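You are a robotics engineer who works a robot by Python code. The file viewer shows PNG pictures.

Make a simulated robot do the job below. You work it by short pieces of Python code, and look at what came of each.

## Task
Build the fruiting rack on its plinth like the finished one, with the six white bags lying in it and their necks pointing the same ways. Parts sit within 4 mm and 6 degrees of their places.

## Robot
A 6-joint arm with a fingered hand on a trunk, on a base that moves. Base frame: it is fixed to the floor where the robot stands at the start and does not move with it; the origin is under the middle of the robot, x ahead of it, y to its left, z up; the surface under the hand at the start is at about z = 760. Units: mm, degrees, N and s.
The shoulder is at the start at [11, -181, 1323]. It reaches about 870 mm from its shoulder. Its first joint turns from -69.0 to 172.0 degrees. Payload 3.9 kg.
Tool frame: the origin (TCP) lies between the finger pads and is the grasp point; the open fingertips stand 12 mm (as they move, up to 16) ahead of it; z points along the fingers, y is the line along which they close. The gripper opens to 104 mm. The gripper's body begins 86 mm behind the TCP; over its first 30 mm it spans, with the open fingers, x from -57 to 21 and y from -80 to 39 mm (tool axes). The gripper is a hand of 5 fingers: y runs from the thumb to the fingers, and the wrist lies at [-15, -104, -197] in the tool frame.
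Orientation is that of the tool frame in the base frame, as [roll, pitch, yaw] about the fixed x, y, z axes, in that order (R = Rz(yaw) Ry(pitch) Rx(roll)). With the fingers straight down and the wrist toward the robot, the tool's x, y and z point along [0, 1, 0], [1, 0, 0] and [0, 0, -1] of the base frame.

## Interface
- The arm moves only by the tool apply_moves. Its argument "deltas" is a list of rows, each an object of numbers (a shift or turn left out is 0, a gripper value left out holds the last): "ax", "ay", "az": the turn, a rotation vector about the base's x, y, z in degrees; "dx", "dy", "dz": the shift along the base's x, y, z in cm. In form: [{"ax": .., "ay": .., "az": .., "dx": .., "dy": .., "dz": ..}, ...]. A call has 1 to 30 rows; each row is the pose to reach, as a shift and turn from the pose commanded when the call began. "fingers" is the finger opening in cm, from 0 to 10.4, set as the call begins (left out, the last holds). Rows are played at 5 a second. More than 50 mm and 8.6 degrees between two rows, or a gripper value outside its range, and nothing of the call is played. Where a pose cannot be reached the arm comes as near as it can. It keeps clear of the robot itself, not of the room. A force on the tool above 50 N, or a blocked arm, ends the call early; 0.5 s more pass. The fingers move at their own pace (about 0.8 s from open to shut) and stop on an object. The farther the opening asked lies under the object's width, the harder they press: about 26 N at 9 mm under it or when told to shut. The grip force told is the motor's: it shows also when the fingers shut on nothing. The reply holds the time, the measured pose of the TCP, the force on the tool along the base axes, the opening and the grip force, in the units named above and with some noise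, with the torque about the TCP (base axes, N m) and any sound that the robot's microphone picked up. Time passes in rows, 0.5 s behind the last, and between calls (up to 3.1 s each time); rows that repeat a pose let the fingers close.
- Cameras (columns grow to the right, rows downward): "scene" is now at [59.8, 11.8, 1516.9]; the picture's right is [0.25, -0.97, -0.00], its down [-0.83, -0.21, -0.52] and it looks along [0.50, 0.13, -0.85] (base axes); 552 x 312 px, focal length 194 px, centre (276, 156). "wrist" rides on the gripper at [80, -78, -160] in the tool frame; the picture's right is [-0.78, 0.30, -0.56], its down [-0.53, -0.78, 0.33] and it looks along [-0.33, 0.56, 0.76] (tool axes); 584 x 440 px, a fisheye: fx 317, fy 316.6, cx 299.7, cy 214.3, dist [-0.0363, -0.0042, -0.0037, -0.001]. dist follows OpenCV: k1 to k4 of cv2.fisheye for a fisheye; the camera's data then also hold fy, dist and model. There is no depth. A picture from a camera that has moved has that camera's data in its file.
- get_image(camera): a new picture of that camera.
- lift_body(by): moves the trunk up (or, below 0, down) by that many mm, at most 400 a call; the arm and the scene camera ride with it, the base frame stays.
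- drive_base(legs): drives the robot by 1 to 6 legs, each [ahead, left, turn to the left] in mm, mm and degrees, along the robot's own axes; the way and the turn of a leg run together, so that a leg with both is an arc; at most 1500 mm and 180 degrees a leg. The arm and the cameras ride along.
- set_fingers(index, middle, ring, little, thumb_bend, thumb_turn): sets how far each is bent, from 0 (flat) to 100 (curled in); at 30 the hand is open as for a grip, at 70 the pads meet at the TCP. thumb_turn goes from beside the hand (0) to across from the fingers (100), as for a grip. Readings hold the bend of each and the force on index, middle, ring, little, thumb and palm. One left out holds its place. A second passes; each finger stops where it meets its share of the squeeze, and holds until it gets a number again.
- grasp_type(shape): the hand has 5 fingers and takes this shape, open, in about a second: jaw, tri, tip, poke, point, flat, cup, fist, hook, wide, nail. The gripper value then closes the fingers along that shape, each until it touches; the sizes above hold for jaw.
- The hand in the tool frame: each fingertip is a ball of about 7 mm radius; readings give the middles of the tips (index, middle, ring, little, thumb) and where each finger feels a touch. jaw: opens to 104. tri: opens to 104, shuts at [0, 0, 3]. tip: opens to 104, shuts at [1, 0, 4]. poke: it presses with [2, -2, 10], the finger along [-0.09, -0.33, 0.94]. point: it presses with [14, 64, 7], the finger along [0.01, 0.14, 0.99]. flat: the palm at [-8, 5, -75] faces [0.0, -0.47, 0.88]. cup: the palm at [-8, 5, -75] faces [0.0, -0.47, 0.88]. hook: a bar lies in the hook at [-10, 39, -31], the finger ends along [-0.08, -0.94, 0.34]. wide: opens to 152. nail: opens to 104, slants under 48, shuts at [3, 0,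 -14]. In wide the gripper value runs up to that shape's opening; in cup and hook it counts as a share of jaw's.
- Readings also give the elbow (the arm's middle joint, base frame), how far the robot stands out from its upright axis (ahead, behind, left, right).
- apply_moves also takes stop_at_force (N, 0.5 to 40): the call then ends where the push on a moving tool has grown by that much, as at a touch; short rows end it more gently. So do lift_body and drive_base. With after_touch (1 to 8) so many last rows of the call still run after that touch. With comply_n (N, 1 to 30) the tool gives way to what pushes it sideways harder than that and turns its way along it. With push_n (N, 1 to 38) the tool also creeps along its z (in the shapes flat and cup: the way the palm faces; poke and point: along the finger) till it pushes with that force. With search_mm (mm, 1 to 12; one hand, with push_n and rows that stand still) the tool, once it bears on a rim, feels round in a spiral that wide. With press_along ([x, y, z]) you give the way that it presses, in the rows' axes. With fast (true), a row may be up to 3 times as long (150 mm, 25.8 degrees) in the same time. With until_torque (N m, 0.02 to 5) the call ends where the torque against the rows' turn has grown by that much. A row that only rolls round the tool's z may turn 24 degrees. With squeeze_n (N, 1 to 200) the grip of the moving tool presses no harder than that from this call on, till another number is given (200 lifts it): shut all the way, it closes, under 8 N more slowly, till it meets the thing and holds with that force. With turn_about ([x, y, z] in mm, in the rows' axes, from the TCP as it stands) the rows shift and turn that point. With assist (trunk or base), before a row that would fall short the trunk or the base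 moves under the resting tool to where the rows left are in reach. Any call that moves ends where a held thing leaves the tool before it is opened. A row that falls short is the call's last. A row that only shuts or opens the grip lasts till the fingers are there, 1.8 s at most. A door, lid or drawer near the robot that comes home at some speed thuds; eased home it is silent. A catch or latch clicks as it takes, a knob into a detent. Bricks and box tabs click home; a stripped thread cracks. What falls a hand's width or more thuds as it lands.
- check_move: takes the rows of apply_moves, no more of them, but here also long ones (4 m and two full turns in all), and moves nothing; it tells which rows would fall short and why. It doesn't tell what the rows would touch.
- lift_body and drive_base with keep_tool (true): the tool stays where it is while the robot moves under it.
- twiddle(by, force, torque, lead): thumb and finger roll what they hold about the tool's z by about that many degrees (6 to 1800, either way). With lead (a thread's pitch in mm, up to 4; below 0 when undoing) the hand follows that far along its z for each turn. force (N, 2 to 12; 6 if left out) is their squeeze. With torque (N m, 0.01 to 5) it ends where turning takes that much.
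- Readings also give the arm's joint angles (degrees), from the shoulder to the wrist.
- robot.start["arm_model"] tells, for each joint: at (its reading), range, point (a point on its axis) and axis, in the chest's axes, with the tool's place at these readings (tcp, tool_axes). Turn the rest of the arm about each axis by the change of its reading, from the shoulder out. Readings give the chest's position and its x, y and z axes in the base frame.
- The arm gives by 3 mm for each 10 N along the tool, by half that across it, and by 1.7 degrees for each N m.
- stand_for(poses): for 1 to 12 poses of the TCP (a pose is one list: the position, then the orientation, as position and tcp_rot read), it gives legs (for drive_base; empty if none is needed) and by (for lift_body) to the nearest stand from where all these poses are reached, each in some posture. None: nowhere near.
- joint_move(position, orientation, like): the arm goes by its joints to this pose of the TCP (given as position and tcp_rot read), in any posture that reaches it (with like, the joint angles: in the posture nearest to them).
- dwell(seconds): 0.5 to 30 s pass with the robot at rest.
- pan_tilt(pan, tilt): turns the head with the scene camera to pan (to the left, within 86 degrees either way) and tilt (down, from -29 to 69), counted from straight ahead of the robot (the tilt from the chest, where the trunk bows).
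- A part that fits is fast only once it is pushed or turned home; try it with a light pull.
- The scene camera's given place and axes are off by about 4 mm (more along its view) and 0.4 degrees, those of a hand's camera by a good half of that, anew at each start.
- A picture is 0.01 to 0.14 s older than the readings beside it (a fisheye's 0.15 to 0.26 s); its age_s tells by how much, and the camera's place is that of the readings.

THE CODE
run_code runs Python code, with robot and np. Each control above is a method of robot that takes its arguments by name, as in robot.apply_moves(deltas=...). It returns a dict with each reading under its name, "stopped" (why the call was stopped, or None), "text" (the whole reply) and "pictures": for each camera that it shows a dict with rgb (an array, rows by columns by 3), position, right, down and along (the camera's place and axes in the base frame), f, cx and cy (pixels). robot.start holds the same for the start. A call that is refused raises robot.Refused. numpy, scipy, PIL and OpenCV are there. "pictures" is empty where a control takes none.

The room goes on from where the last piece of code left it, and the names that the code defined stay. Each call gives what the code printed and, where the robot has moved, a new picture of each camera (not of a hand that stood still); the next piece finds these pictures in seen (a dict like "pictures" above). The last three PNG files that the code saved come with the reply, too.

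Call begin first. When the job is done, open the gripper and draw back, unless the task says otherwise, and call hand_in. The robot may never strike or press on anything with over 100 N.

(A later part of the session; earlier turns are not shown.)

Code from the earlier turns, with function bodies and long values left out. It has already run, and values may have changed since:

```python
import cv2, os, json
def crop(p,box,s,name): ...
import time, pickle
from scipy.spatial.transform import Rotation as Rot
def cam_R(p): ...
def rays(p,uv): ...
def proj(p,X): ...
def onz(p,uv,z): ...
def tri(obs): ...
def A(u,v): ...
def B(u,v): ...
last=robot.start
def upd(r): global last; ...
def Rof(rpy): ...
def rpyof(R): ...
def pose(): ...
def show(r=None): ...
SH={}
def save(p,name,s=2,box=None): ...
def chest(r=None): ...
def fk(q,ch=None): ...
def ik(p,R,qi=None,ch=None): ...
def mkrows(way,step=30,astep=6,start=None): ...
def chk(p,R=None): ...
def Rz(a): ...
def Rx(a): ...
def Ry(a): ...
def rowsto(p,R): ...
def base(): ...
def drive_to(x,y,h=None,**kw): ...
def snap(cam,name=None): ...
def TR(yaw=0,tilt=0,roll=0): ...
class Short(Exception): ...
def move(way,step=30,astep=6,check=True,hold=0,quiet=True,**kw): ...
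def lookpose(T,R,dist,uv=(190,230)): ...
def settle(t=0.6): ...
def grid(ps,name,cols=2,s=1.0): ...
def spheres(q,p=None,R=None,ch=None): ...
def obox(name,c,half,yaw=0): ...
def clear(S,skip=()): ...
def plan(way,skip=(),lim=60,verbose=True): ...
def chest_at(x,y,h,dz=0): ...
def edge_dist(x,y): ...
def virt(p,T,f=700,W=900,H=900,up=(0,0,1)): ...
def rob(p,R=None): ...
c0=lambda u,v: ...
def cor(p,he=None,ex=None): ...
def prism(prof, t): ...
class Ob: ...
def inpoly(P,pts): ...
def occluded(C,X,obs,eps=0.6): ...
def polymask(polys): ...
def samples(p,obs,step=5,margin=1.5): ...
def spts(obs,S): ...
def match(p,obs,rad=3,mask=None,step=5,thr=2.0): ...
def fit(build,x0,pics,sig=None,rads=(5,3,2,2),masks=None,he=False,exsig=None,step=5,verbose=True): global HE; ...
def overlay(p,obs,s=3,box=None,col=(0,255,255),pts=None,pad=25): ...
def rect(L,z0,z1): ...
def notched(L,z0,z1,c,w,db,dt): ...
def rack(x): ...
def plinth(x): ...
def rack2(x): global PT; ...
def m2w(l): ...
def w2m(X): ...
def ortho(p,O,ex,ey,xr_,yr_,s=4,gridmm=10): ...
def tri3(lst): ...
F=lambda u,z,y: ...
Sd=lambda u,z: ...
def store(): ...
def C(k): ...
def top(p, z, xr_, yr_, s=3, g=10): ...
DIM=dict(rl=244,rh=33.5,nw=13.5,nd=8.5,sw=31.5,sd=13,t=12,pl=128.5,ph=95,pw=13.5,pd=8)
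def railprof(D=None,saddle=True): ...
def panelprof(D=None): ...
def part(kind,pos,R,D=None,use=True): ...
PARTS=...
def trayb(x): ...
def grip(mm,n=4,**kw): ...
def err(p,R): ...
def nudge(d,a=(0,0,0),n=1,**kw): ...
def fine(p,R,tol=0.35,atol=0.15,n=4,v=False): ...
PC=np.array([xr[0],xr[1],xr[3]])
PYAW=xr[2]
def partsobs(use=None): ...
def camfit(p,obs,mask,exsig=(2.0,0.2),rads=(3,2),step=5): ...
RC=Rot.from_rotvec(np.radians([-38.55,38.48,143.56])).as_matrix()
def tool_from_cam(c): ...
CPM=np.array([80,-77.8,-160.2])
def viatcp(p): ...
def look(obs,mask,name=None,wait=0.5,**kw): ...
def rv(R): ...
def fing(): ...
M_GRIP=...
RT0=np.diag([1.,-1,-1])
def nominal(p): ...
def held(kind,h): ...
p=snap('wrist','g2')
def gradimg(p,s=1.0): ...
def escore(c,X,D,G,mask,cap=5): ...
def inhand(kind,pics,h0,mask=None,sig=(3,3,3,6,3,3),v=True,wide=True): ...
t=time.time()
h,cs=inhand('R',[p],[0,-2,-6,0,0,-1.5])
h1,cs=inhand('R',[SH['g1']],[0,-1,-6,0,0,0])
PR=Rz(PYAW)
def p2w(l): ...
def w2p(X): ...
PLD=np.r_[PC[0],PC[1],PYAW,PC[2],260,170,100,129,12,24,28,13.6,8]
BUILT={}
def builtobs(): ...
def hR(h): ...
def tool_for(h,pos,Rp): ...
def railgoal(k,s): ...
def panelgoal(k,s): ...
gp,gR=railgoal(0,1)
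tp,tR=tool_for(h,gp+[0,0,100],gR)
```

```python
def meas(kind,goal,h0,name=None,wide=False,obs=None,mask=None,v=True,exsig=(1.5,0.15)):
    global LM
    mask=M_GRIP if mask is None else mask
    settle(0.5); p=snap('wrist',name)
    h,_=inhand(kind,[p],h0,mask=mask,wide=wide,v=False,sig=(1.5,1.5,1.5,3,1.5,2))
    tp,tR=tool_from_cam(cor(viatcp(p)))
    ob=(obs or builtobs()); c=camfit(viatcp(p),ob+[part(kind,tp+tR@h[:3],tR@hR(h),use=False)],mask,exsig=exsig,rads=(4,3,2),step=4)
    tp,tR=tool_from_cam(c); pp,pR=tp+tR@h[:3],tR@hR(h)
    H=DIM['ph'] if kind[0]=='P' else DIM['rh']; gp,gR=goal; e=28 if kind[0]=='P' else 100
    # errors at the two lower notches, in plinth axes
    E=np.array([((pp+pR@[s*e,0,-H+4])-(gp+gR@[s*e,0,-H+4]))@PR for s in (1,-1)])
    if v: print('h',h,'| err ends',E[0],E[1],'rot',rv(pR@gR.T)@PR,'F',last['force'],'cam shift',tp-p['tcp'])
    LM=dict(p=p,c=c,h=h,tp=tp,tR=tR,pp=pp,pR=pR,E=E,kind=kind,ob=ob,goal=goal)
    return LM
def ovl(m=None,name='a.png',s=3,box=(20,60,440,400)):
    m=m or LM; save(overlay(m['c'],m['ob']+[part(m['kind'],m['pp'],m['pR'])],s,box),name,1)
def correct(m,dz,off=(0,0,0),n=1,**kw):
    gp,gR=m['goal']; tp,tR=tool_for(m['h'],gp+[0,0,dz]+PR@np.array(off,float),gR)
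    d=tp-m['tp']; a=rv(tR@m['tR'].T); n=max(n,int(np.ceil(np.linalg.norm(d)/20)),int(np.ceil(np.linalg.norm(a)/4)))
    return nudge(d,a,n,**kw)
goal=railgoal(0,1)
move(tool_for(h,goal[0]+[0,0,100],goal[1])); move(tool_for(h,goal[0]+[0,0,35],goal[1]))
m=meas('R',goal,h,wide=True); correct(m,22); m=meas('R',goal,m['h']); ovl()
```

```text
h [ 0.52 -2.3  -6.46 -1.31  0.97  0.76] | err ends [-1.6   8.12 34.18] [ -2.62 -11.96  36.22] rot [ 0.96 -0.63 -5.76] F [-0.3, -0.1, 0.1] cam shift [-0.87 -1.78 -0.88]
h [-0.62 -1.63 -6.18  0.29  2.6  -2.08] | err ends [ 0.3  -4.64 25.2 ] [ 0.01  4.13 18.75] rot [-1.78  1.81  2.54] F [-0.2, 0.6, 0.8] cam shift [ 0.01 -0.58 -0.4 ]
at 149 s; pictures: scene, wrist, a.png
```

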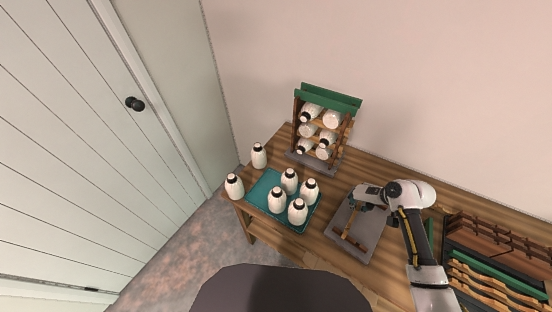

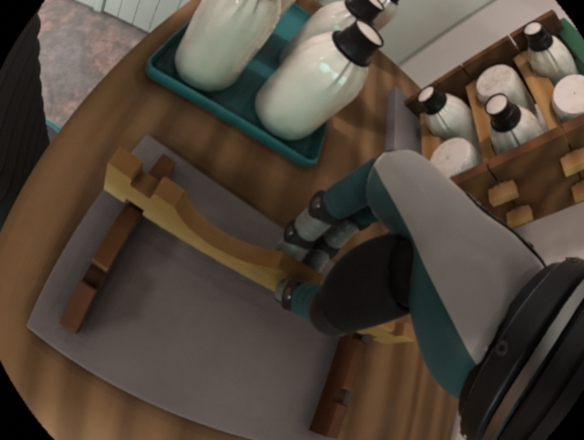

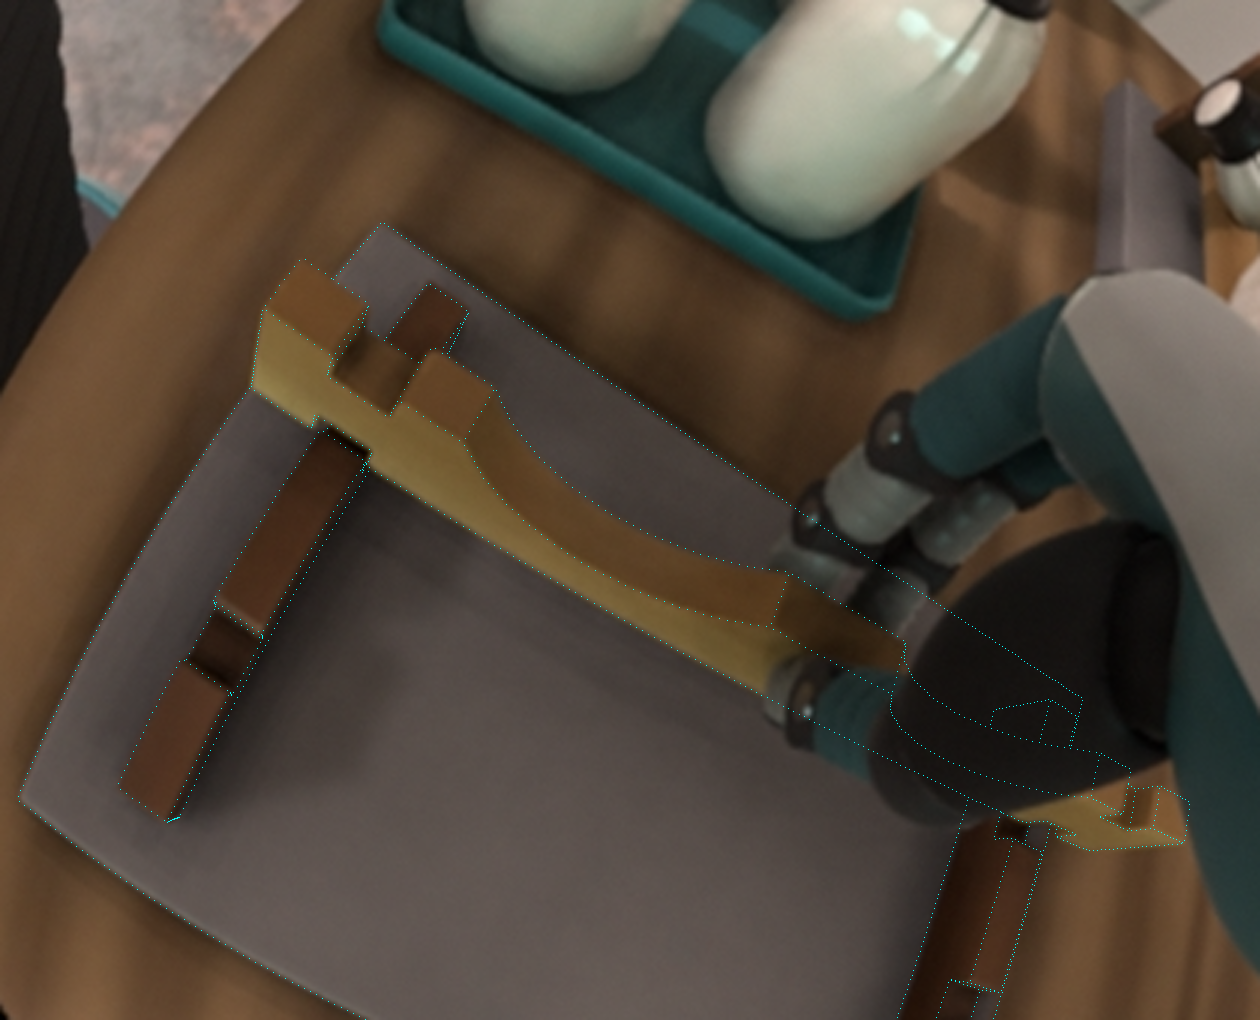

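```python
h=m['h']
for i in range(8):
    r=settle(0.5); p=snap('wrist'); h,_=inhand('R',[p],h,v=False,wide=True); print(r['clock'],h,r['finger forces'],r['fingertips'][:2],r['fingertips'][4],r.get('touch'))
```

```text
149.7 [-0.65 -1.57 -5.98  0.27  2.75 -2.12] [9.6, 7.6, 0.0, 0.0, 17.2, 0.0] [[9.1, 7.3, 3.5], [-10.0, 9.1, 3.7]] [0.4, -13.0, 3.1] [[9.0, 2.2, 3.6], [-10.4, 3.2, 4.0], None, None, [0.1, -8.0, 3.7]]
150.2 [-0.7  -1.54 -5.91  0.29  2.82 -2.15] [9.7, 7.7, 0.1, 0.0, 17.3, 0.0] [[9.1, 7.3, 3.5], [-10.0, 9.1, 3.7]] [0.4, -13.0, 3.1] [[9.0, 3.3, 4.6], [-9.9, 5.4, 4.0], None, None, [0.0, -8.3, 3.4]]
150.8 [-0.61 -1.64 -5.97  0.25  2.65 -1.86] [9.6, 7.8, 0.0, 0.1, 17.4, 0.0] [[9.1, 7.3, 3.5], [-10.0, 9.1, 3.7]] [0.4, -13.0, 3.1] [[8.9, 3.2, 4.9], [-10.0, 3.7, 3.9], None, None, [0.4, -8.2, 3.2]]
151.3 [-0.61 -1.62 -5.85  0.22  2.68 -1.85] [9.4, 8.0, 0.1, 0.0, 17.4, 0.0] [[9.1, 7.3, 3.5], [-10.0, 9.1, 3.7]] [0.4, -13.0, 3.1] [[9.3, 3.5, 4.5], [-9.8, 3.9, 3.6], None, None, [0.0, -7.9, 2.5]]
151.8 [-0.62 -1.62 -5.83  0.21  2.69 -1.86] [9.5, 7.8, 0.0, 0.1, 17.4, 0.1] [[9.1, 7.3, 3.5], [-10.0, 9.1, 3.7]] [0.4, -13.0, 3.1] [[9.1, 3.4, 3.9], [-10.3, 3.4, 4.2], None, None, [1.0, -7.9, 3.0]]
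152.3 [-0.62 -1.61 -5.85  0.25  2.7  -1.86] [9.5, 7.9, 0.0, 0.0, 17.4, 0.1] [[9.1, 7.3, 3.5], [-10.0, 9.1, 3.7]] [0.4, -13.0, 3.1] [[8.4, 3.5, 4.8], [-10.1, 3.9, 3.3], None, None, [-0.3, -7.9, 3.4]]
152.8 [-0.64 -1.63 -5.83  0.2   2.72 -1.86] [9.5, 7.9, 0.1, 0.1, 17.4, 0.0] [[9.1, 7.3, 3.5], [-10.0, 9.1, 3.7]] [0.4, -13.0, 3.1] [[9.5, 2.9, 4.1], [-9.7, 4.7, 3.5], None, None, [0.1, -7.6, 2.9]]
153.3 [-0.62 -1.59 -5.82  0.26  2.7  -1.86] [10.0, 8.0, 0.1, 0.1, 18.2, 0.1] [[8.9, 6.5, 3.3], [-10.0, 9.1, 3.7]] [-1.7, -13.0, 2.9] [[9.1, 3.0, 3.6], [-9.6, 3.6, 4.0], None, None, [-0.2, -7.7, 2.9]]
at 153 s; pictures: scene, wrist
```

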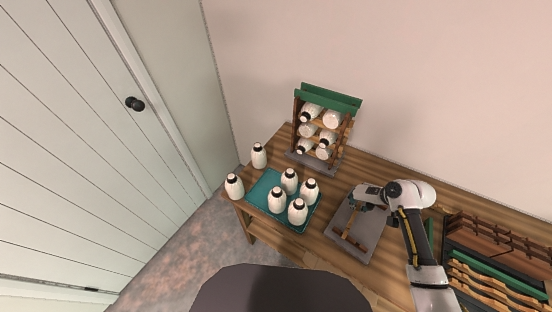

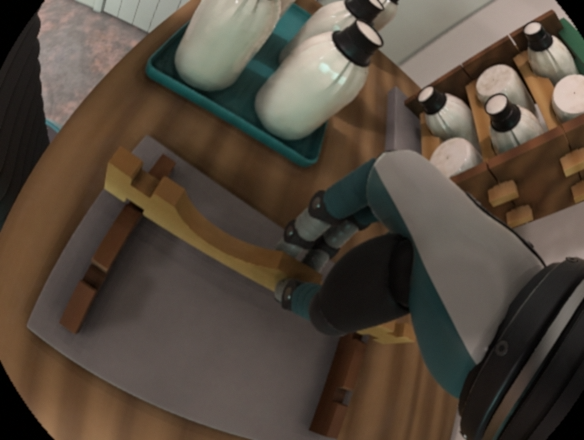

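```python
nudge((0,0,15),n=2)
def hh(kind='R'):
    global h
    r=settle(0.5); p=snap('wrist'); h,_=inhand(kind,[p],h,v=False,wide=True); print(r['clock'],h,r['finger_gap'],r['finger forces'],r['fingertips'][:2],r['fingertips'][4])
hh()
grip(3,4,squeeze_n=200); hh()
nudge((0,0,0),(0,0,-4)); hh()
nudge((0,0,0),(0,0,4)); hh()
nudge((0,10,0),(0,0,-1)); hh()
nudge((0,-10,0),(0,0,-1)); hh()
```

```text
154.6 [-1.12 -1.7  -6.49  1.16  3.12 -3.13] 5.4 [10.1, 8.2, 0.1, 0.0, 18.4, 0.1] [[8.9, 6.5, 3.3], [-10.0, 9.1, 3.7]] [-1.1, -13.9, 1.6]
156.0 [-1.14 -2.03 -6.05  0.16  1.07 -4.32] 5.8 [4.8, 3.6, 0.1, 0.1, 8.3, 0.0] [[8.2, 8.8, 3.7], [-8.7, 9.9, 3.7]] [-0.6, -14.0, 3.5]
157.1 [-0.81 -1.92 -6.26  0.72  0.89 -3.43] 6.1 [5.5, 4.5, 0.1, 0.0, 9.9, 0.1] [[8.7, 8.3, 4.4], [-8.1, 8.9, 4.4]] [0.2, -13.6, 2.8]
158.3 [-0.53 -2.06 -6.17  0.47  1.36 -3.34] 6.2 [4.8, 3.3, 0.0, 0.1, 8.2, 0.0] [[7.8, 8.0, 4.4], [-8.1, 8.9, 4.4]] [0.2, -13.6, 2.8]
159.5 [-0.66 -1.64 -6.25  1.3   2.21 -3.12] 6.0 [5.1, 4.2, 0.0, 0.1, 9.5, 0.1] [[8.9, 8.9, 4.2], [-8.6, 8.9, 4.4]] [0.1, -13.6, 3.0]
160.7 [-0.62 -1.64 -6.26  0.84  2.72 -1.79] 5.9 [5.6, 4.7, 0.0, 0.0, 10.1, 0.0] [[8.9, 8.9, 4.2], [-8.0, 9.2, 4.0]] [0.1, -13.6, 3.0]
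at 161 s; pictures: scene, wrist
```

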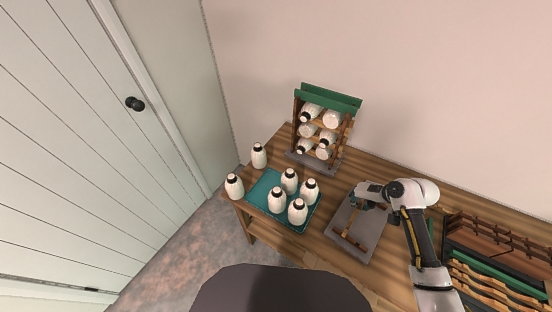

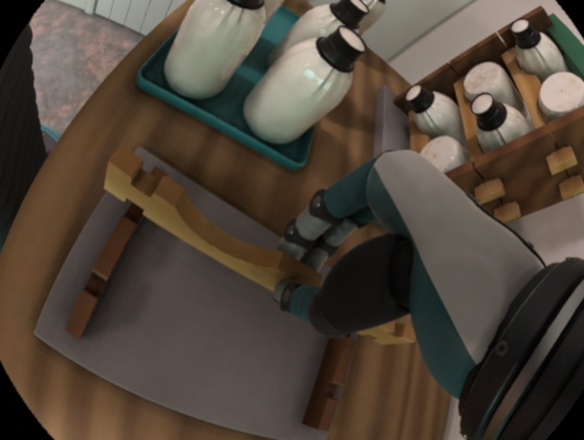

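```python
grip(0,4,squeeze_n=200); hh(); hh()
print('zero'); nudge((0,0,0)); hh(); nudge((0,0,0)); hh()
print('small'); nudge((0,0,-2),n=2); hh(); nudge((0,0,-2),n=2); hh(); nudge((0,2,0),n=2); hh(); nudge((0,-2,0),n=2); hh()
print('rot'); nudge((0,0,0),(0,0,1),n=3); hh(); nudge((0,0,0),(0,0,-1),n=3); hh()
```

```text
162.2 [-1.02 -1.18 -6.14  3.49 -0.21  5.18] 4.4 [15.3, 10.3, 0.0, 0.0, 25.5, 0.0] [[6.6, 7.4, 4.6], [-11.8, 6.5, 2.5]] [0.1, -13.3, 2.5]
162.7 [-0.66 -1.26 -6.02  3.43  0.09  4.46] 3.0 [15.6, 12.7, 0.0, 0.1, 28.2, 0.0] [[12.1, 6.8, 4.0], [-11.8, 6.5, 2.5]] [0.1, -13.3, 2.5]
zero
163.7 [-0.9  -1.78 -5.99  2.78  0.44  1.2 ] 3.0 [13.3, 13.0, 0.0, 0.1, 26.3, 0.1] [[7.9, 7.0, 3.9], [-8.1, 8.0, 2.5]] [-1.6, -13.3, 2.7]
164.9 [ -3.22  -1.31  -6.31   5.02   0.52 -11.56] 3.7 [14.9, 12.7, 0.0, 0.1, 27.5, 0.0] [[8.0, 6.3, 4.3], [-13.2, 8.3, 4.2]] [-3.6, -12.4, 1.2]
small
166.3 [-2.54 -1.17 -6.17  4.62  0.17 -6.97] 2.4 [14.6, 12.6, 0.1, 0.1, 27.2, 0.0] [[8.9, 6.8, 4.1], [-6.8, 8.7, 4.4]] [0.4, -12.7, 2.9]
167.5 [ 1.44 -1.34 -6.21  3.18  0.99  6.64] 3.3 [17.1, 8.7, 0.1, 0.1, 25.7, 0.0] [[8.3, 8.5, 5.0], [-10.7, 7.5, 2.3]] [3.9, -12.4, 3.0]
169.0 [-0.93 -4.2  -6.3   4.37 -0.01  8.17] 1.5 [11.6, 13.3, 0.0, 0.0, 25.0, 0.0] [[9.7, 4.1, 4.0], [-4.1, 9.6, 4.0]] [-4.6, -12.9, 1.5]
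170.4 [ 2.66 -1.92 -6.12  3.09  2.91  3.72] 2.0 [15.2, 11.7, 0.0, 0.1, 26.8, 0.1] [[10.8, 7.0, 4.5], [-7.9, 7.0, 4.3]] [4.3, -13.7, 2.5]
rot
171.8 [ 1.92 -1.73 -5.94  3.51  3.33  0.11] 2.6 [13.6, 12.5, 0.0, 0.0, 26.3, 0.1] [[9.3, 7.2, 3.5], [-8.7, 8.2, 4.4]] [1.9, -13.5, 2.3]
173.1 [ 1.05 -1.58 -5.76  3.99  3.9  -3.88] 2.4 [13.6, 12.7, 0.1, 0.0, 26.1, 0.0] [[9.3, 7.2, 3.5], [-8.7, 8.2, 4.4]] [0.6, -13.1, 3.3]
at 173 s; pictures: scene, wrist
```

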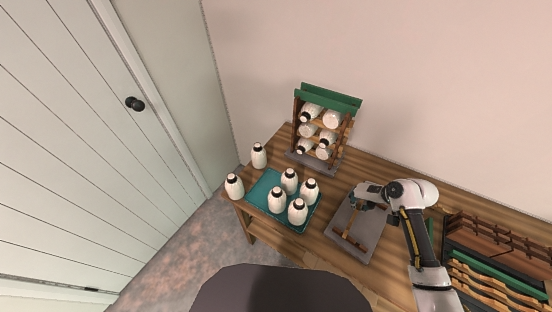

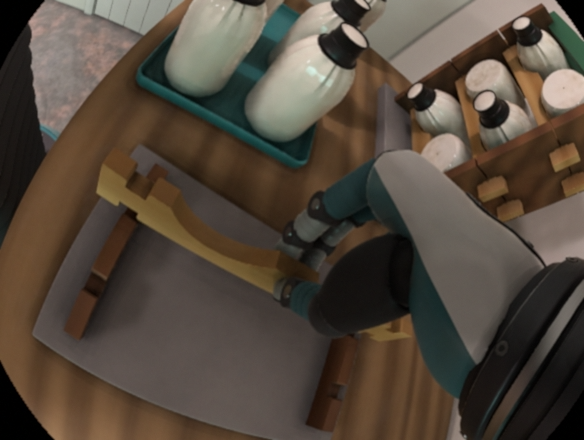

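```python
grip(0,4,squeeze_n=10); hh()
grip(0,4,squeeze_n=5); hh(); hh()
print('zero'); nudge((0,0,0)); hh()
print('small'); nudge((0,0,-2),n=2); hh(); nudge((0,2,0),n=2); hh(); nudge((0,-2,0),n=2); hh()
print('rot'); nudge((0,0,0),(0,0,1),n=3); hh(); nudge((0,0,0),(0,0,-3),n=1); hh(); nudge((0,0,10),(0,0,2),n=1); hh()
```

```text
174.7 [-0.83 -1.98 -6.24  3.25  4.2  -8.9 ] 5.3 [5.3, 4.9, 0.0, 0.1, 10.2, 0.0] [[9.1, 7.7, 3.9], [-8.1, 8.9, 3.7]] [-1.8, -13.2, 3.5]
176.4 [-0.08 -2.03 -5.81  2.36  2.28 -5.24] 5.4 [3.1, 2.5, 0.0, 0.0, 5.6, 0.0] [[9.4, 7.5, 4.8], [-9.3, 10.0, 3.9]] [0.2, -14.0, 2.7]
176.9 [-0.3  -1.71 -5.51  3.05  3.06 -5.06] 5.4 [3.1, 2.6, 0.0, 0.0, 5.5, 0.0] [[9.4, 7.5, 4.8], [-9.3, 10.0, 3.9]] [0.2, -14.0, 2.7]
zero
177.7 [-0.31 -1.73 -5.52  3.    3.09 -5.07] 5.4 [3.1, 2.5, 0.1, 0.0, 5.6, 0.1] [[9.4, 7.5, 4.8], [-9.3, 10.0, 3.9]] [0.2, -14.0, 2.7]
small
178.9 [-0.33 -1.74 -5.55  3.02  3.12 -5.07] 5.4 [3.0, 2.6, 0.1, 0.1, 5.5, 0.0] [[9.4, 7.5, 4.8], [-9.3, 10.0, 3.9]] [0.2, -14.0, 2.7]
180.1 [-0.33 -1.75 -5.59  3.01  3.07 -5.06] 5.4 [3.1, 2.5, 0.0, 0.1, 5.5, 0.0] [[9.4, 7.5, 4.8], [-9.3, 10.0, 3.9]] [0.2, -14.0, 2.7]
181.5 [-0.34 -1.73 -5.56  3.04  3.11 -5.07] 5.4 [3.0, 2.5, 0.0, 0.0, 5.6, 0.0] [[9.4, 7.5, 4.8], [-9.3, 10.0, 3.9]] [0.2, -14.0, 2.7]
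rot
182.7 [-0.31 -1.69 -5.71  3.25  2.79 -5.24] 6.3 [3.0, 2.9, 0.1, 0.0, 5.8, 0.0] [[9.4, 7.5, 4.8], [-9.3, 10.0, 3.9]] [0.2, -14.0, 2.7]
183.8 [-0.3  -1.62 -5.84  3.83  2.45 -5.45] 6.3 [2.9, 2.9, 0.0, 0.0, 5.8, 0.1] [[9.4, 7.5, 4.8], [-9.3, 10.0, 3.9]] [0.2, -14.0, 2.7]
184.8 [-0.28 -1.64 -5.84  3.79  2.43 -5.45] 6.3 [3.0, 2.8, 0.0, 0.0, 5.8, 0.0] [[9.4, 7.5, 4.8], [-9.3, 10.0, 3.9]] [0.2, -14.0, 2.7]
at 185 s; pictures: scene, wrist
```

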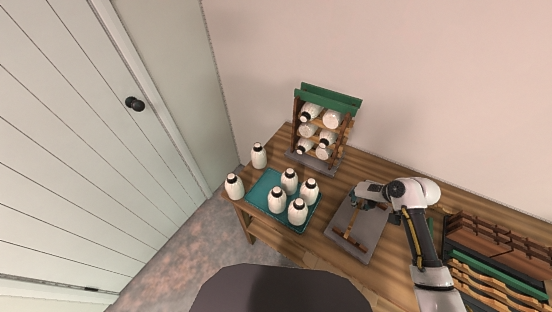

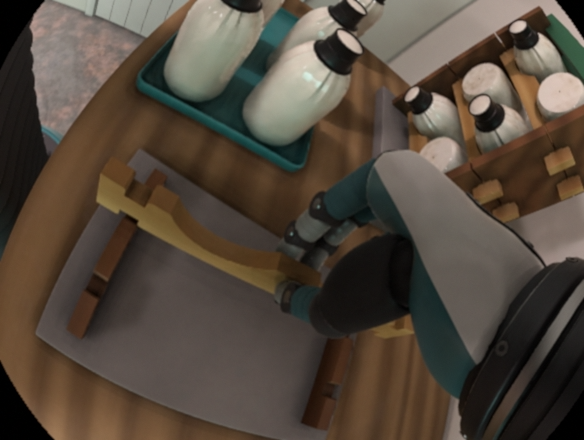

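```python
def align(kind,goal,dz,h0,tol=0.45,n=5,off=(0,0,0),**kw):
    m=meas(kind,goal,h0,**kw)
    for i in range(n):
        E=m['E']-np.array(off)-[0,0,dz]
        if np.abs(E[:,:2]).max()<tol and np.abs(E[:,2]).max()<1.2 and np.linalg.norm(rv(m['pR']@goal[1].T))<1.0: break
        correct(m,dz,off); m=meas(kind,goal,m['h'],**kw)
    return m
m=meas('R',goal,h); correct(m,28); m=align('R',goal,20,m['h']); ovl()
```

```text
h [-0.29 -1.63 -5.8   3.8   2.46 -5.45] | err ends [-0.02 -9.18 43.78] [-0.62  4.64 36.7 ] rot [-5.29  1.84  4.05] F [0.4, -0.2, 0.4] cam shift [-0.16 -1.33 -1.47]
h [-0.3  -1.6  -5.72  3.84  2.44 -5.47] | err ends [-0.32  0.48 28.25] [-0.32  0.32 28.11] rot [ 0.07  0.04 -0.05] F [1.2, 0.4, 0.4] cam shift [-0.61  0.01 -2.24]
h [-0.12 -1.8  -5.89  3.36  2.36 -4.76] | err ends [-0.21  1.24 20.14] [-0.23 -1.48 20.16] rot [ 0.45 -0.01 -0.78] F [-0.4, -0.1, 0.2] cam shift [-0.53 -0.93 -0.82]
h [ 0.09 -1.75 -5.72  2.96  2.11 -4.18] | err ends [ 0.05  1.51 19.16] [ 0.02 -1.49 21.02] rot [ 0.51 -0.54 -0.86] F [0.2, -0.5, -0.6] cam shift [-0.55 -0.94 -0.92]
h [-0.17 -1.37 -5.86  4.77  2.98 -5.67] | err ends [ 0.02 -3.47 21.93] [-0.12  2.5  17.53] rot [-1.81  1.23  1.73] F [0.1, 0.3, -0.6] cam shift [ 0.17 -1.3  -1.19]
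h [-0.21 -1.37 -6.03  4.81  2.96 -5.72] | err ends [ 0.09  0.02 20.48] [ 0.09  0.69 20.74] rot [-0.11 -0.07  0.19] F [-0.2, 0.0, -0.7] cam shift [-0.21 -1.17 -2.3 ]
h [-0.21 -1.37 -6.14  4.86  2.85 -5.71] | err ends [-0.24  0.46 19.62] [-0.25 -0.68 20.01] rot [-0.18 -0.11 -0.33] F [0.4, -0.3, -1.4] cam shift [-0.25 -0.7  -0.01]
at 192 s; pictures: scene, wrist, a.png
```

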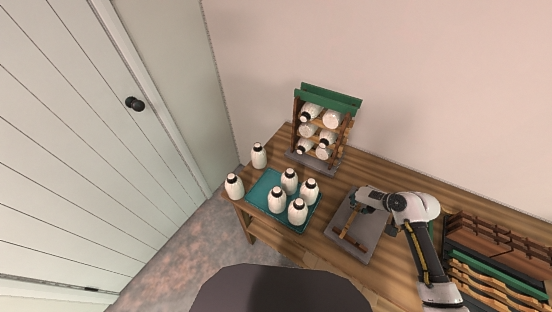

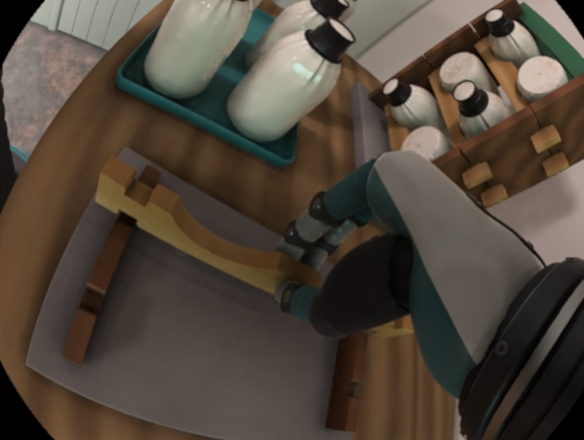

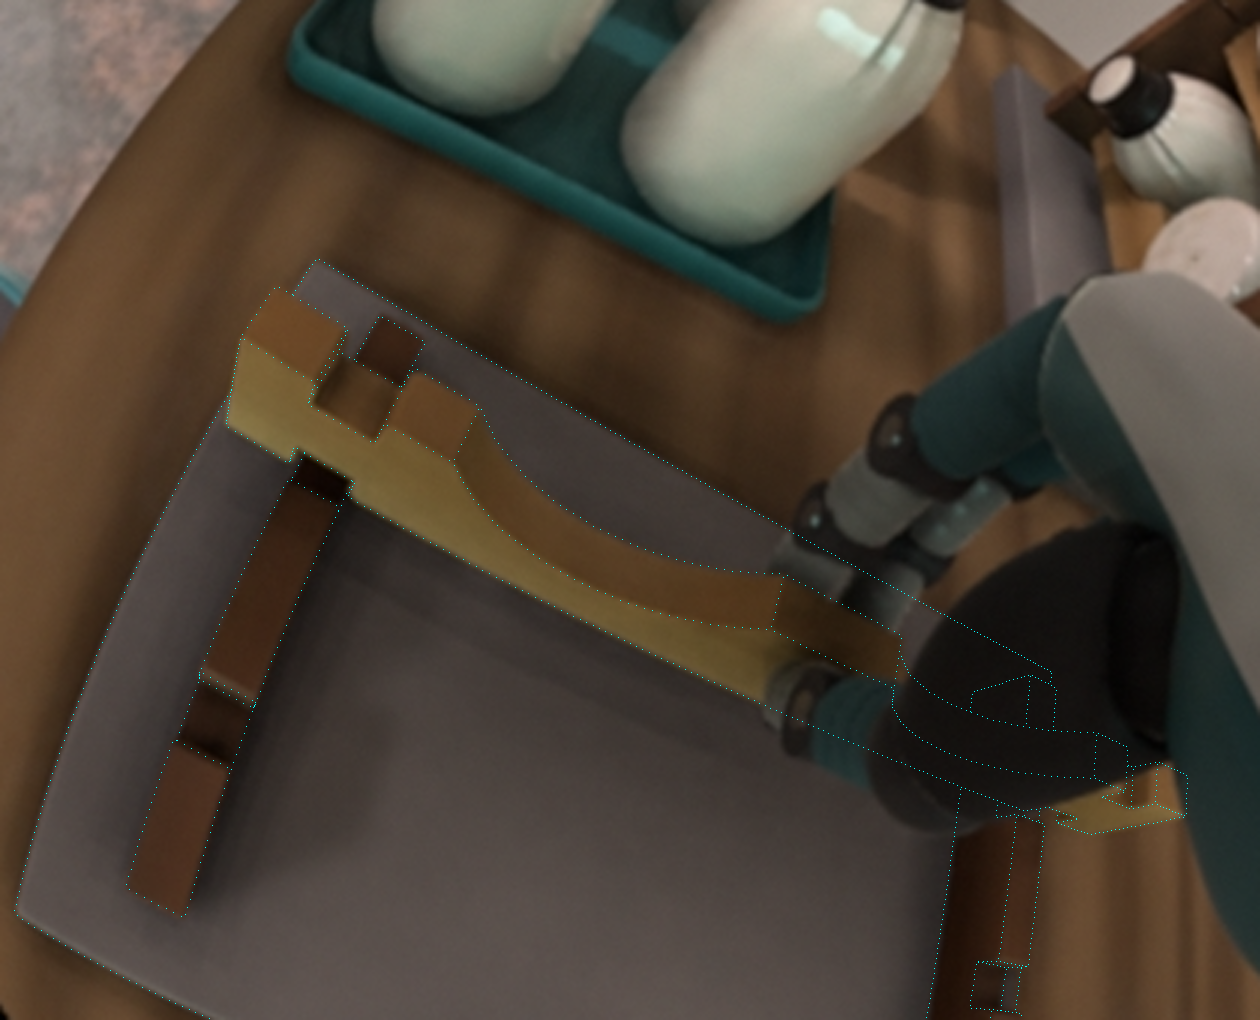

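```python
r=correct(m,11,n=3,stop_at_force=2.5); print(r['stopped']); m=meas('R',goal,m['h']); print(fing())
if np.abs(m['E'][:,1]).max()<1.0:
    r=correct(m,4,n=3,stop_at_force=2.5); print(r['stopped']); m=meas('R',goal,m['h']); print(fing())
ovl()
```

```text
None
h [ 0.08 -1.68 -5.69  3.84  2.97 -5.34] | err ends [ 0.32  0.7  10.26] [ 0.31  0.46 11.36] rot [ 1.21 -0.32 -0.07] F [0.4, 0.0, 0.0] cam shift [-0.79 -1.25 -0.42]
{'gap': 5.3, 'ff': 4.7, 'f': [2.8, 3.0, 0.0, 0.0, 5.9, 0.0], 'F': [0.4, 0.0, 0.0], 'T': [0.01, 0.04, 0.01], 'tips': [[9.4, 7.5, 4.8], [-8.3, 10.1, 4.1], [-25.0, -4.9, -64.4], [-35.7, -6.4, -70.2], [0.2, -14.0, 2.7]]}
stopped in row 3: the force on the tool changed by as much as was asked; the commanded pose now lies on the row's line, as far along as the tool got
h [ 0.24 -1.78 -5.75  3.18  2.97 -3.44] | err ends [-0.41  3.8   8.47] [-0.52 -2.89  8.27] rot [ 1.26  0.04 -1.92] F [0.4, 0.1, 0.0] cam shift [-0.96 -1.08 -1.73]
{'gap': 5.1, 'ff': 5.8, 'f': [3.2, 2.7, 0.1, 0.1, 5.9, 0.1], 'F': [0.4, 0.1, 0.0], 'T': [0.0, 0.02, 0.01], 'tips': [[9.4, 7.5, 4.8], [-7.7, 8.8, 4.2], [-25.0, -4.9, -64.4], [-35.7, -6.4, -70.2], [1.0, -14.0, 3.1]]}
at 195 s; pictures: scene, wrist, a.png
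```

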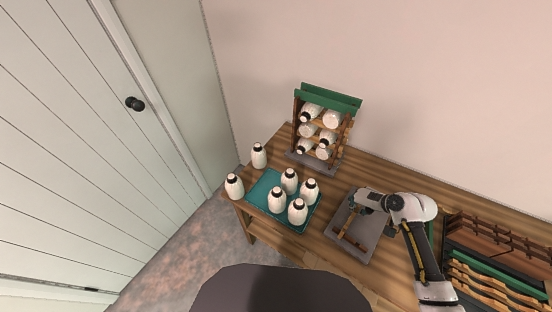

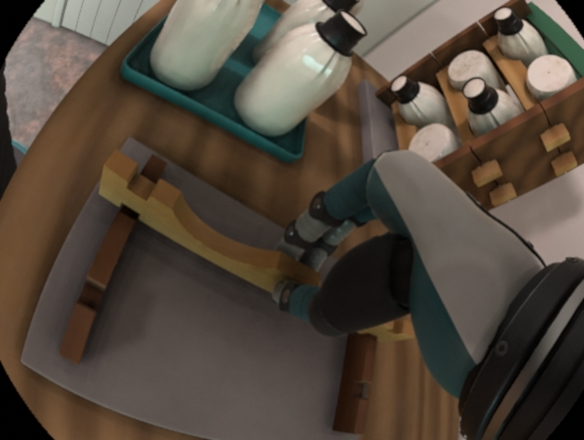

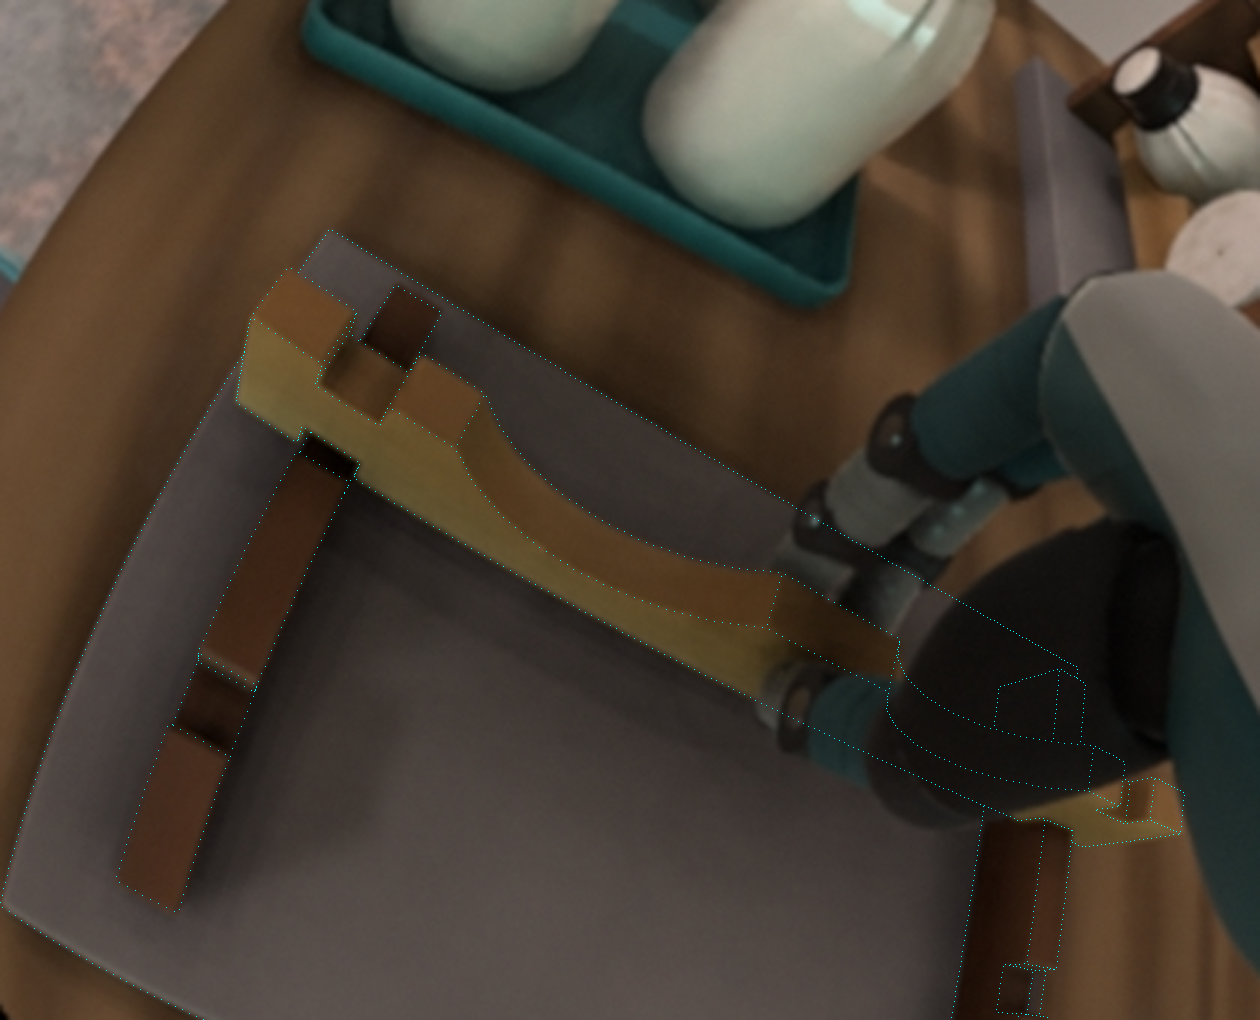

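```python
grip(0,2,squeeze_n=3.5); m=meas('R',goal,m['h']); print(fing())
r=correct(m,8.3,n=4); m=meas('R',goal,m['h']); print(fing())
```

```text
h [-0.01 -1.44 -5.55  4.18  2.93 -3.42] | err ends [-0.28  3.8   8.59] [-0.4  -3.07  8.39] rot [ 0.28  0.05 -1.97] F [-1.2, 1.3, -0.1] cam shift [-0.91 -1.09 -1.64]
{'gap': 4.1, 'ff': 3.6, 'f': [2.7, 2.2, 0.1, 0.0, 4.5, 0.0], 'F': [-1.2, 1.3, -0.1], 'T': [0.03, -0.01, 0.0], 'tips': [[9.4, 7.5, 4.8], [-8.2, 10.1, 4.0], [-24.5, -5.4, -62.2], [-35.9, -6.9, -68.0], [0.0, -13.5, 2.9]]}
h [ 0.54 -1.34 -5.76  4.65  2.61 -1.73] | err ends [-0.28  3.64  8.6 ] [-0.41 -3.44  8.42] rot [-0.65  0.06 -2.03] F [-2.5, -0.1, 0.1] cam shift [-0.83 -1.12 -1.73]
{'gap': 4.2, 'ff': 3.3, 'f': [3.0, 1.9, 0.0, 0.0, 4.9, 0.1], 'F': [-2.5, -0.1, 0.1], 'T': [0.0, -0.01, -0.03], 'tips': [[9.4, 7.5, 4.8], [-9.4, 9.4, 4.4], [-24.5, -5.4, -62.2], [-35.9, -6.9, -68.0], [-0.1, -14.6, 2.9]]}
at 198 s; pictures: scene, wrist
```

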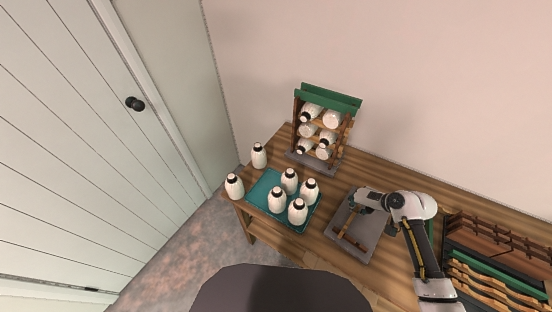

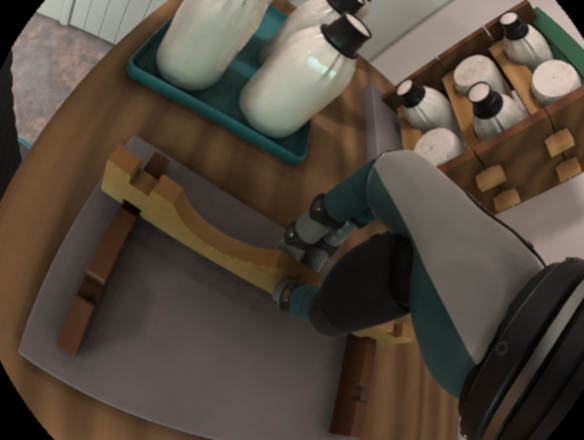

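```python
def pn(d,a=(0,0,0),n=3,**kw):
    r=nudge(PR@np.array(d,float),PR@np.array(a,float),n,**kw)
    if r['stopped']: print('stopped:',r['stopped'][:60])
    return r
pn((0,-4,-0.5),n=4); m=meas('R',goal,m['h']); print(fing())
```

```text
h [ 0.34 -1.45 -5.55  2.6   2.63 -2.43] | err ends [-0.08 -0.94  8.1 ] [-0.13 -5.62  8.31] rot [ 1.48 -0.08 -1.34] F [-2.5, 1.4, 0.1] cam shift [ 0.09 -1.29 -1.24]
{'gap': 4.1, 'ff': 3.2, 'f': [3.0, 2.7, 0.0, 0.0, 4.2, 0.0], 'F': [-2.5, 1.4, 0.1], 'T': [0.04, 0.01, 0.0], 'tips': [[9.4, 7.5, 4.8], [-9.4, 9.4, 4.4], [-25.1, -6.2, -62.3], [-35.9, -7.3, -67.6], [-0.1, -14.6, 2.9]]}
at 200 s; pictures: scene, wrist
```

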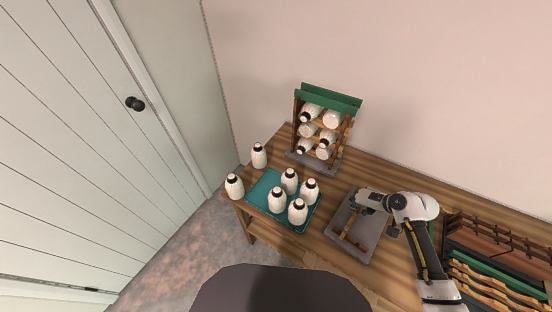

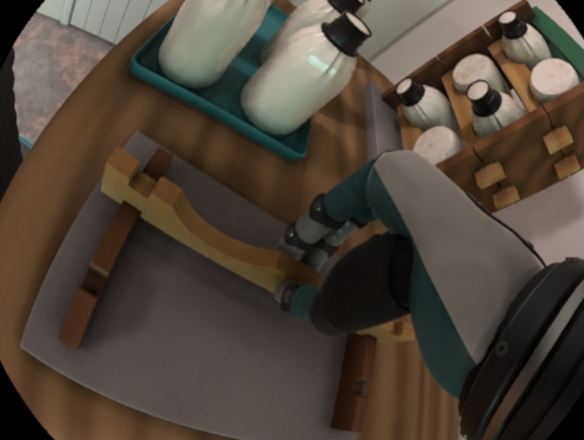

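```python
r=settle(1.0); print(r.get('mean force'),r['force'])
pn((0.4,0.6,-1.2),(0,-1.0,0),n=3); m=meas('R',goal,m['h']); print(fing())
```

```text
[-1.63, 1.44, 1.24] [-1.6, 1.6, 1.3]
h [ 0.25 -1.13 -5.7   3.08  3.51 -1.83] | err ends [-0.11 -0.64  7.5 ] [-0.17 -5.54  8.  ] rot [ 0.67 -0.15 -1.4 ] F [-1.1, 1.9, 1.7] cam shift [-0.8  -0.62 -0.65]
{'gap': 5.4, 'ff': 3.4, 'f': [3.7, 1.9, 0.0, 0.0, 4.4, 0.0], 'F': [-1.1, 1.9, 1.7], 'T': [0.0, 0.0, -0.04], 'tips': [[9.4, 7.5, 4.8], [-9.0, 9.0, 4.4], [-25.1, -6.2, -62.3], [-35.9, -7.3, -67.6], [-0.1, -14.6, 2.9]]}
at 202 s; pictures: scene, wrist
```

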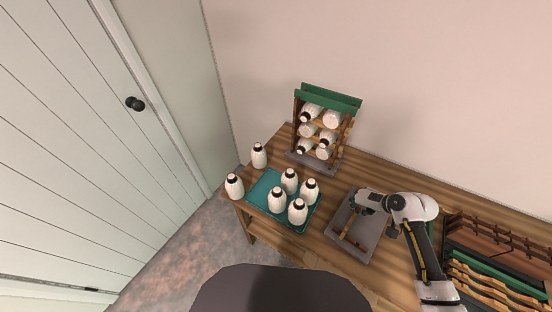

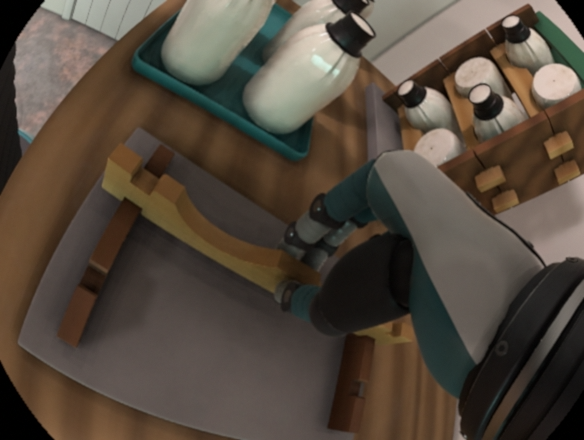

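```python
pn((0.3,1.5,-1.0),(0,0,0.5),n=3); m=meas('R',goal,m['h']); print(fing())
```

```text
h [ 0.67 -1.22 -7.31  4.69  3.34 -1.32] | err ends [-0.05 -0.09  6.71] [-0.14 -5.8   8.68] rot [-0.54 -0.56 -1.64] F [-2.0, 0.9, 3.1] cam shift [-0.62 -0.91 -1.36]
{'gap': 6.3, 'ff': 3.7, 'f': [3.4, 1.2, 0.0, 0.0, 5.0, 0.0], 'F': [-2.0, 0.9, 3.1], 'T': [-0.02, 0.03, -0.03], 'tips': [[9.4, 7.5, 4.8], [-8.7, 9.3, 4.0], [-25.1, -6.2, -62.3], [-35.9, -7.3, -67.6], [-0.1, -14.6, 2.9]]}
at 203 s; pictures: scene, wrist
```

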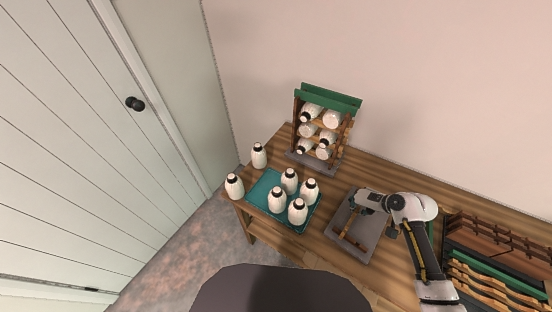

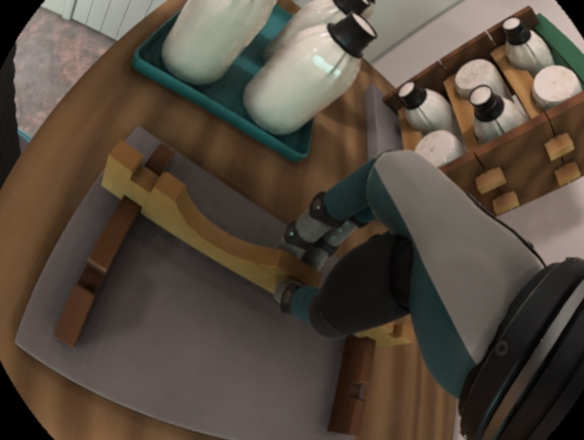

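```python
pn((0.3,0,1.0),(0,-2.0,0),n=3); m=meas('R',goal,m['h']); print(fing())
```

```text
h [ 0.69 -1.12 -7.42  6.02  5.18 -1.33] | err ends [0.09 0.02 6.97] [-0.01 -5.9   9.18] rot [-1.83 -0.61 -1.71] F [-1.4, -0.7, 0.8] cam shift [ 0.36 -1.12 -0.76]
{'gap': 6.3, 'ff': 3.3, 'f': [3.1, 1.3, 0.1, 0.0, 4.9, 0.1], 'F': [-1.4, -0.7, 0.8], 'T': [-0.02, 0.03, 0.04], 'tips': [[9.4, 7.5, 4.8], [-8.8, 9.3, 4.9], [-25.1, -6.2, -62.3], [-35.9, -7.3, -67.6], [-0.1, -14.6, 2.9]]}
at 205 s; pictures: scene, wrist
```

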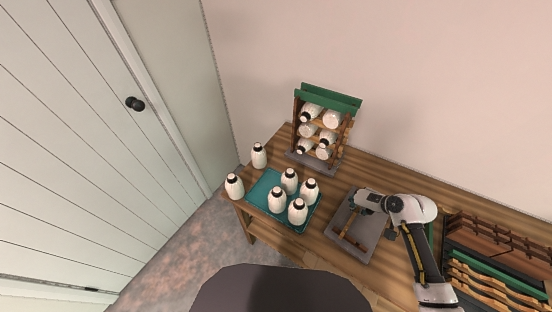

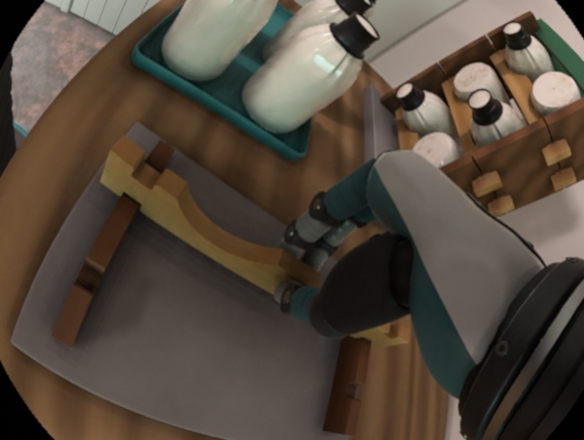

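```python
ob=m['ob']+[part('R',m['pp'],m['pR'])]
a=overlay(m['c'],ob,7,(80,120,190,250)); b=cv2.resize(m['p']['rgb'][120:250,80:190],None,fx=7,fy=7,interpolation=cv2.INTER_CUBIC)
grid([a,b],'a.png')
a=overlay(m['c'],ob,7,(315,300,425,420)); b=cv2.resize(m['p']['rgb'][300:420,315:425],None,fx=7,fy=7,interpolation=cv2.INTER_CUBIC)
grid([a,b],'b.png')
```

```text
at 205 s; pictures: a.png, b.png
```

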